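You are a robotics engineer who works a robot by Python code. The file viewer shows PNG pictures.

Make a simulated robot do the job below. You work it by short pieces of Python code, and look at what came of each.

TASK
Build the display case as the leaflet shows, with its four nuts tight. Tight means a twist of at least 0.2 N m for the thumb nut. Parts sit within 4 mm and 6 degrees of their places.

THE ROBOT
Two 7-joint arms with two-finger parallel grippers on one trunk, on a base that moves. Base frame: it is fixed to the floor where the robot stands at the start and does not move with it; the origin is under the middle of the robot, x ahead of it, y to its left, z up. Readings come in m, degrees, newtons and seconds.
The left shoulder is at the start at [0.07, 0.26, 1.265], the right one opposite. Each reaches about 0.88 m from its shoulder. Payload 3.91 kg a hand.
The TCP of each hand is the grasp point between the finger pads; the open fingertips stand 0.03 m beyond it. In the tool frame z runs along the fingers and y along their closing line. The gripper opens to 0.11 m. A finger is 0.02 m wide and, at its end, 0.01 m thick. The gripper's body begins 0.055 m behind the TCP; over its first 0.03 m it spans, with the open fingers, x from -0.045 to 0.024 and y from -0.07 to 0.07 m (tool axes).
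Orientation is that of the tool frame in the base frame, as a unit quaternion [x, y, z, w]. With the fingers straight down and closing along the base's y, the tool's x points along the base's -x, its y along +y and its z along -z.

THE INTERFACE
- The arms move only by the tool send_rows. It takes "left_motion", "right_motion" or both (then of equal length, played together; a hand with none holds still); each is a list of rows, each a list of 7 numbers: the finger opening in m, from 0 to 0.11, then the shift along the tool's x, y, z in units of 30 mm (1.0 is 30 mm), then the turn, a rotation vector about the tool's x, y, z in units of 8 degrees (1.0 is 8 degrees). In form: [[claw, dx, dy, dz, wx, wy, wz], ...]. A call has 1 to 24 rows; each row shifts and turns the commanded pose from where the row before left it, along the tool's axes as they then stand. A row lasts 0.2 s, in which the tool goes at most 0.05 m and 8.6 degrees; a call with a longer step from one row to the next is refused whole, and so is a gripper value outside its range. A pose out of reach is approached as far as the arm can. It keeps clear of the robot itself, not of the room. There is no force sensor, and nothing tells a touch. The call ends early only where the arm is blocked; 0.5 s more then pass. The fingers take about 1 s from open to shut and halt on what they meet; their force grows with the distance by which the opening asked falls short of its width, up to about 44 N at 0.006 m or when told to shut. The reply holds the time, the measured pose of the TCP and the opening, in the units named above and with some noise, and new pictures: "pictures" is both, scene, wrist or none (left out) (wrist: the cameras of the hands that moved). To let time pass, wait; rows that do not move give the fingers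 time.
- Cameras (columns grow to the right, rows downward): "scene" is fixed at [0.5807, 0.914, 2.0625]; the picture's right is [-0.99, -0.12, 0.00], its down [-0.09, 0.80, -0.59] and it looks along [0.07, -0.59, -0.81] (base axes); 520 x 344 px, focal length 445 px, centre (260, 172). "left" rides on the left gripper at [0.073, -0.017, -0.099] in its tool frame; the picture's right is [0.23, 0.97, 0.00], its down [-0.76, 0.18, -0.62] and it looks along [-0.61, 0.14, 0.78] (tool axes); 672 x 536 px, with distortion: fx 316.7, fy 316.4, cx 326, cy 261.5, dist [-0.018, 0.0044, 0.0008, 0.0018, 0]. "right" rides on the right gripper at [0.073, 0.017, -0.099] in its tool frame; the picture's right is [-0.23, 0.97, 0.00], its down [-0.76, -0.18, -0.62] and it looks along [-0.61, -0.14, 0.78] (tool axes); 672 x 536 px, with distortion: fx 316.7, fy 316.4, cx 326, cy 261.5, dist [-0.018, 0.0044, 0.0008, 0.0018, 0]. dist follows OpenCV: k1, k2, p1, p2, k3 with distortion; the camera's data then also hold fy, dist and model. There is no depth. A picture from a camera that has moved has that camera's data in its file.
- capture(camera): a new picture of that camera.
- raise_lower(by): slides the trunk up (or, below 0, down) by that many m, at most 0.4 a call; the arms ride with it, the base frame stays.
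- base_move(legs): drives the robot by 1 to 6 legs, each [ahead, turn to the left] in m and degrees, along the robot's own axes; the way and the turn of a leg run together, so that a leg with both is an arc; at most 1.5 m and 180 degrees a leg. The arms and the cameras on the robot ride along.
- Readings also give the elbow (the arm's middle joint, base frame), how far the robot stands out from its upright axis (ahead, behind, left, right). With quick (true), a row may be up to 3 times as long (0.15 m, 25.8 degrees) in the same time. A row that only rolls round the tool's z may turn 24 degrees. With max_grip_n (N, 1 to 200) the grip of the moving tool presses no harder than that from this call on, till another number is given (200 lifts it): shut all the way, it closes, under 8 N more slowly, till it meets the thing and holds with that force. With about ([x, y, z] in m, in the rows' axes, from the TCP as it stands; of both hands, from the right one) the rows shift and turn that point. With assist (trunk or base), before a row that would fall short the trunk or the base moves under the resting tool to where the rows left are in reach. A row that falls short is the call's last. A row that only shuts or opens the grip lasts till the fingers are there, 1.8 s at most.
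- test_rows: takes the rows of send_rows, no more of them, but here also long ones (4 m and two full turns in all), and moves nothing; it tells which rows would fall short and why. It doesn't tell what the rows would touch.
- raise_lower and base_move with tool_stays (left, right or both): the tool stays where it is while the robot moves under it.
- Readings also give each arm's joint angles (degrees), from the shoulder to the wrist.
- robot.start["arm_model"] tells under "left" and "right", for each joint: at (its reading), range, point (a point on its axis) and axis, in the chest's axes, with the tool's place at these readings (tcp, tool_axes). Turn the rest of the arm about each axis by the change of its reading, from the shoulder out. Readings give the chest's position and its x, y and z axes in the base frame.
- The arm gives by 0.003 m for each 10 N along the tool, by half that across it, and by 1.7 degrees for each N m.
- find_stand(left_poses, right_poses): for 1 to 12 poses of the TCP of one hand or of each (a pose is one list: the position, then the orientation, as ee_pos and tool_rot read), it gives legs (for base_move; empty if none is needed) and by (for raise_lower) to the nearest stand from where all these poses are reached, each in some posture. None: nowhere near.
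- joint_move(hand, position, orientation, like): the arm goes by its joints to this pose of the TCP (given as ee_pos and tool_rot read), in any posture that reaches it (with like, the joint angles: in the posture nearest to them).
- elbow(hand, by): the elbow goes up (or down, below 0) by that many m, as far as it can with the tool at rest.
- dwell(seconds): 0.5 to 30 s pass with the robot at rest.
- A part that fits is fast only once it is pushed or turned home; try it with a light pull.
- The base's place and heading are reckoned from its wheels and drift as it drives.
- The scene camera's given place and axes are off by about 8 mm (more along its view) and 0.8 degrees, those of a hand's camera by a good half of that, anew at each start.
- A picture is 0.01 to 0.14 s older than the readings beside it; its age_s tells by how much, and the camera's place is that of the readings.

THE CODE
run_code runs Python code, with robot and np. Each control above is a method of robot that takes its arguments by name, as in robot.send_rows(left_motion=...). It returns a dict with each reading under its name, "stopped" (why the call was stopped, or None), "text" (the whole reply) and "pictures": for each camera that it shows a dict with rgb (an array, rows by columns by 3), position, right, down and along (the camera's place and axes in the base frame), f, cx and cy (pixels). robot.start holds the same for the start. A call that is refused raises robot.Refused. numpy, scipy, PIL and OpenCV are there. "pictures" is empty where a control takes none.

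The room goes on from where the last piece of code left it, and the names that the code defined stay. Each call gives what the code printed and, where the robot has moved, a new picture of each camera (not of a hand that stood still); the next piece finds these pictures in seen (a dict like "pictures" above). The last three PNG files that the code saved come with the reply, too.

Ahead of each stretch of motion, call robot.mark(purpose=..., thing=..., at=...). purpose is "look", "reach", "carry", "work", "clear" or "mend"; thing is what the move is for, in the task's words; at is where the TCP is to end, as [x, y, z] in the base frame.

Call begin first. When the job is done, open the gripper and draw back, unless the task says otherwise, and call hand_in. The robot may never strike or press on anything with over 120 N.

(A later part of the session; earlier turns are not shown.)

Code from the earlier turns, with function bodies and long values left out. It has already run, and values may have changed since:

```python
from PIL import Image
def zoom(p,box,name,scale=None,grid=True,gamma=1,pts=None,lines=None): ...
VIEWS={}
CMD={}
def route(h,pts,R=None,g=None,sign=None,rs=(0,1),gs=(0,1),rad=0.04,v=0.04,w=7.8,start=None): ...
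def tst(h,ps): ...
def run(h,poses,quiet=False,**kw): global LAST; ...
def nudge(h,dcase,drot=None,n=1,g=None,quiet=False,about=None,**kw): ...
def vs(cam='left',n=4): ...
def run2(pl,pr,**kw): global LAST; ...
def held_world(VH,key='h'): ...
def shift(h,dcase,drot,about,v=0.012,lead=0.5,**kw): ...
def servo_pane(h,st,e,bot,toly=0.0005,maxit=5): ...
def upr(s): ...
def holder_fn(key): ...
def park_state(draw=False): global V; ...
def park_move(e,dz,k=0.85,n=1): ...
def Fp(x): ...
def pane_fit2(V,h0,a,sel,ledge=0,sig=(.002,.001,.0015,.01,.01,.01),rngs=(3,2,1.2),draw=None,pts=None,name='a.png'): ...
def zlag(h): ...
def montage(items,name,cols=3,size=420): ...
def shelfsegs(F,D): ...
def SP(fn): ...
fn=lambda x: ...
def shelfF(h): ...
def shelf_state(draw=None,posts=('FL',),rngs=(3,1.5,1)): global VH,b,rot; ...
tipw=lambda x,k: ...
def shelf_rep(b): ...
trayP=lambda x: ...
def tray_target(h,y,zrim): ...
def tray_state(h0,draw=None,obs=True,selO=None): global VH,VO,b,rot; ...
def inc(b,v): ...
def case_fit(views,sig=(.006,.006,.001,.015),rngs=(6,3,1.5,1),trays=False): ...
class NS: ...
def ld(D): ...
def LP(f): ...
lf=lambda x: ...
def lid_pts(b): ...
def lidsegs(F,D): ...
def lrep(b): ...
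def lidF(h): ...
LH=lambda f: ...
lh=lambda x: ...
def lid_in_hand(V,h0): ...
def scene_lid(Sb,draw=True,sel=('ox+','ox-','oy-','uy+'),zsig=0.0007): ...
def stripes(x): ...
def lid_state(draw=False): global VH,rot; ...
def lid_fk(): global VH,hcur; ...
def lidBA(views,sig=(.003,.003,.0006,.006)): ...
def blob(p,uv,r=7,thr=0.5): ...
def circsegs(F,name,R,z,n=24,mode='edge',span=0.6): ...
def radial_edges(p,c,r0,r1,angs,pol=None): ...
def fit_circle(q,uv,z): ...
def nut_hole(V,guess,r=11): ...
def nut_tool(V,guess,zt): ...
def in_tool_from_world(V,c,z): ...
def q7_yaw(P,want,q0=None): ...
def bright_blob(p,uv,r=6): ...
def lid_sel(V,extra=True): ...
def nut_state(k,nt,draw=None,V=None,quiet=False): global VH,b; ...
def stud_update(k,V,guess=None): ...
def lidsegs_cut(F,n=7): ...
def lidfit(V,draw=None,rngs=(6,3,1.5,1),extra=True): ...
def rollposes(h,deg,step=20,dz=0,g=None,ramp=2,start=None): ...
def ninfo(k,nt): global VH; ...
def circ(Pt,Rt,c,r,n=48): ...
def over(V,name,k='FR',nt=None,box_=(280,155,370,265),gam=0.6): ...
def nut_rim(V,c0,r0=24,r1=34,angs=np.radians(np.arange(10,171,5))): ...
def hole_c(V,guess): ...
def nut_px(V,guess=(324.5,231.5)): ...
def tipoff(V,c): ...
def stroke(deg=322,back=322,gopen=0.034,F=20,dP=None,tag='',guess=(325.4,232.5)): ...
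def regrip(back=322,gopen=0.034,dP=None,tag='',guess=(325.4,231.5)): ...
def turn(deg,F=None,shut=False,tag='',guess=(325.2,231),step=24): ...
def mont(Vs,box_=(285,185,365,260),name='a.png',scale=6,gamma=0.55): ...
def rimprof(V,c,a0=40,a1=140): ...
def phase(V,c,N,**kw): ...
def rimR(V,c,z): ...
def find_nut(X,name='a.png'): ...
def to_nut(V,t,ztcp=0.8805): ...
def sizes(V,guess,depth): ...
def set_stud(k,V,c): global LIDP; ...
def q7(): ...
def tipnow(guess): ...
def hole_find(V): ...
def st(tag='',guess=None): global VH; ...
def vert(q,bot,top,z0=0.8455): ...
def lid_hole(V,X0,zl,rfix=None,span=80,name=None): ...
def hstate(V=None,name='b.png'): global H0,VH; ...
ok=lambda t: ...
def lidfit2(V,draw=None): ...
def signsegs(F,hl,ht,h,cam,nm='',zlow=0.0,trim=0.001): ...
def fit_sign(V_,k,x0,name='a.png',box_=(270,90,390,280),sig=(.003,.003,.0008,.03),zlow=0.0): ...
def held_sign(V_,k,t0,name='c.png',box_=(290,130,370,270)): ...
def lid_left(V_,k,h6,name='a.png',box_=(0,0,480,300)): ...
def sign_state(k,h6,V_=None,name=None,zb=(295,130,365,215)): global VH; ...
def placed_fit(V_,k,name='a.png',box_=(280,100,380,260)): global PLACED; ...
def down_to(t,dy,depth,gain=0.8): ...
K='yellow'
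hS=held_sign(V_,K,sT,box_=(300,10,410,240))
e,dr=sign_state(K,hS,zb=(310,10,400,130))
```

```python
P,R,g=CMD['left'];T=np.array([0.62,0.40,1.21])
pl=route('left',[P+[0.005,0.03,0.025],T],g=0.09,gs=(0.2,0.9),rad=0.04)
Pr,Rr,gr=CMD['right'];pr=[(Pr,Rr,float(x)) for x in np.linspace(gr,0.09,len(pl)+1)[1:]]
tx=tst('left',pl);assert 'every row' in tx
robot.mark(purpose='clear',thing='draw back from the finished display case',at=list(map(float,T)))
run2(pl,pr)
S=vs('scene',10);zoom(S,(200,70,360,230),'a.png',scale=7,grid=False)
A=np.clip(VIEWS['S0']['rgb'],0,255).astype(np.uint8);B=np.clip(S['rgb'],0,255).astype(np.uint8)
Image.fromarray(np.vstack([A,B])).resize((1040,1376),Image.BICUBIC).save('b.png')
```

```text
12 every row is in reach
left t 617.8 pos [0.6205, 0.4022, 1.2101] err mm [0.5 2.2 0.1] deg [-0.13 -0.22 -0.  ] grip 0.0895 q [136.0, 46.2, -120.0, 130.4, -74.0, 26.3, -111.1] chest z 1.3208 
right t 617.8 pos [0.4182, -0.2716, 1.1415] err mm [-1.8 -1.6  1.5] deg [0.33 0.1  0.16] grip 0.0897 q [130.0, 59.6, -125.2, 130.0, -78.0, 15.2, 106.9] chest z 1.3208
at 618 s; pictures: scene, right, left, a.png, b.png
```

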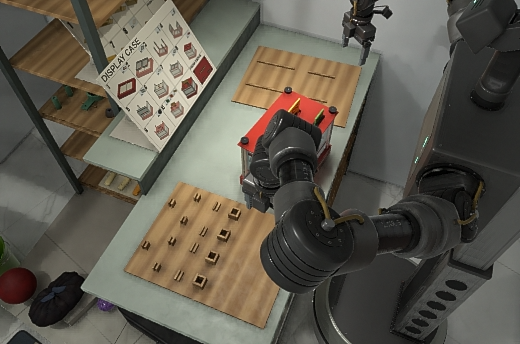

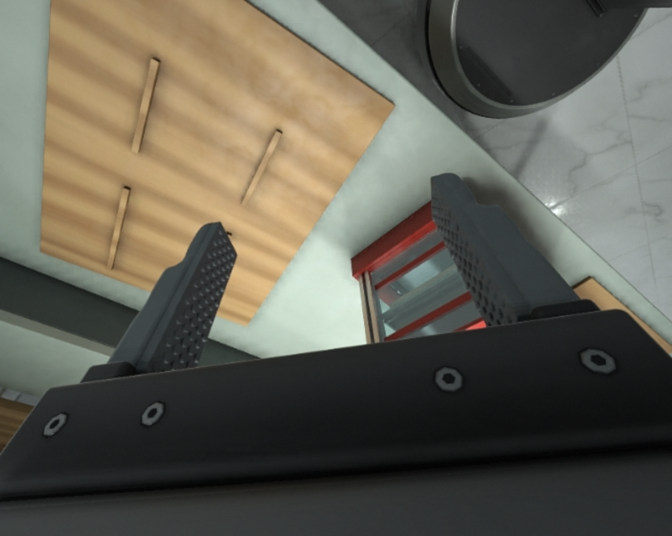

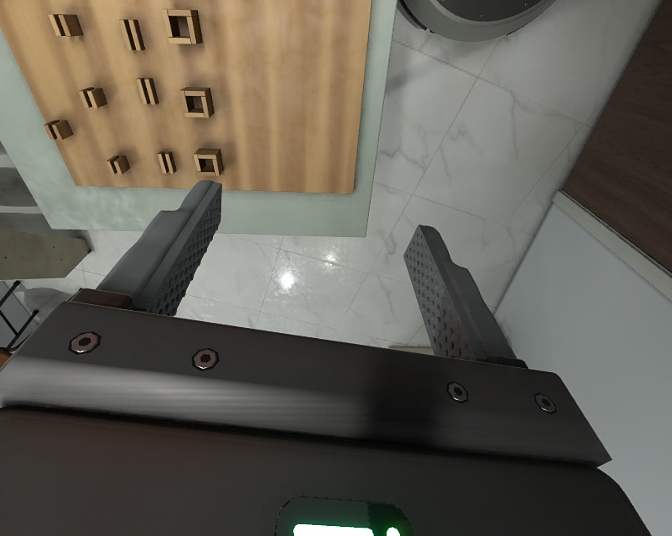

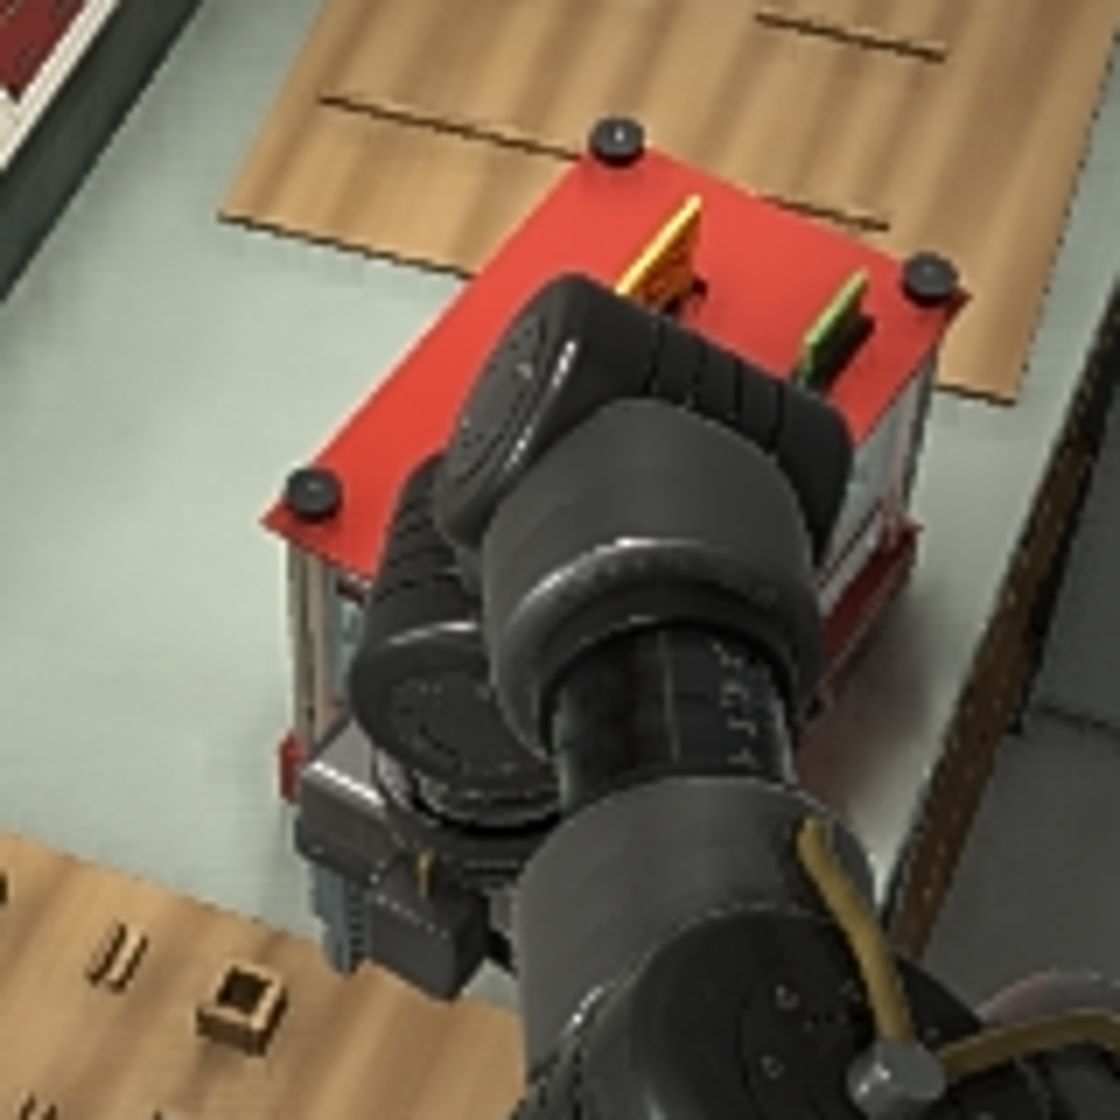

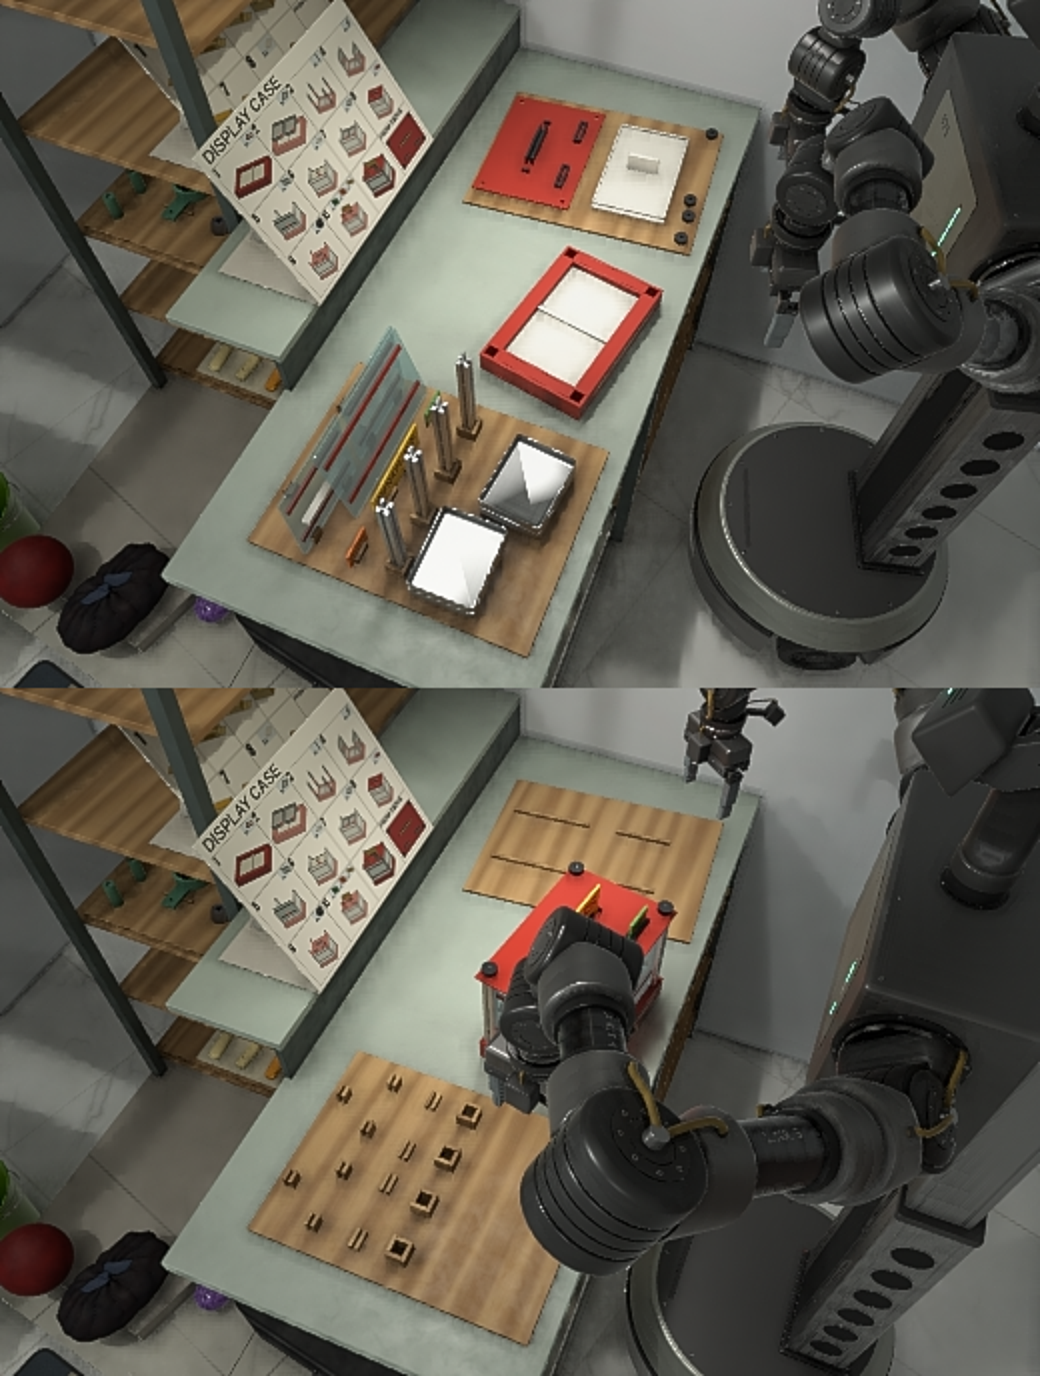

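Request:
hand_in()

```text
Handed in.
```

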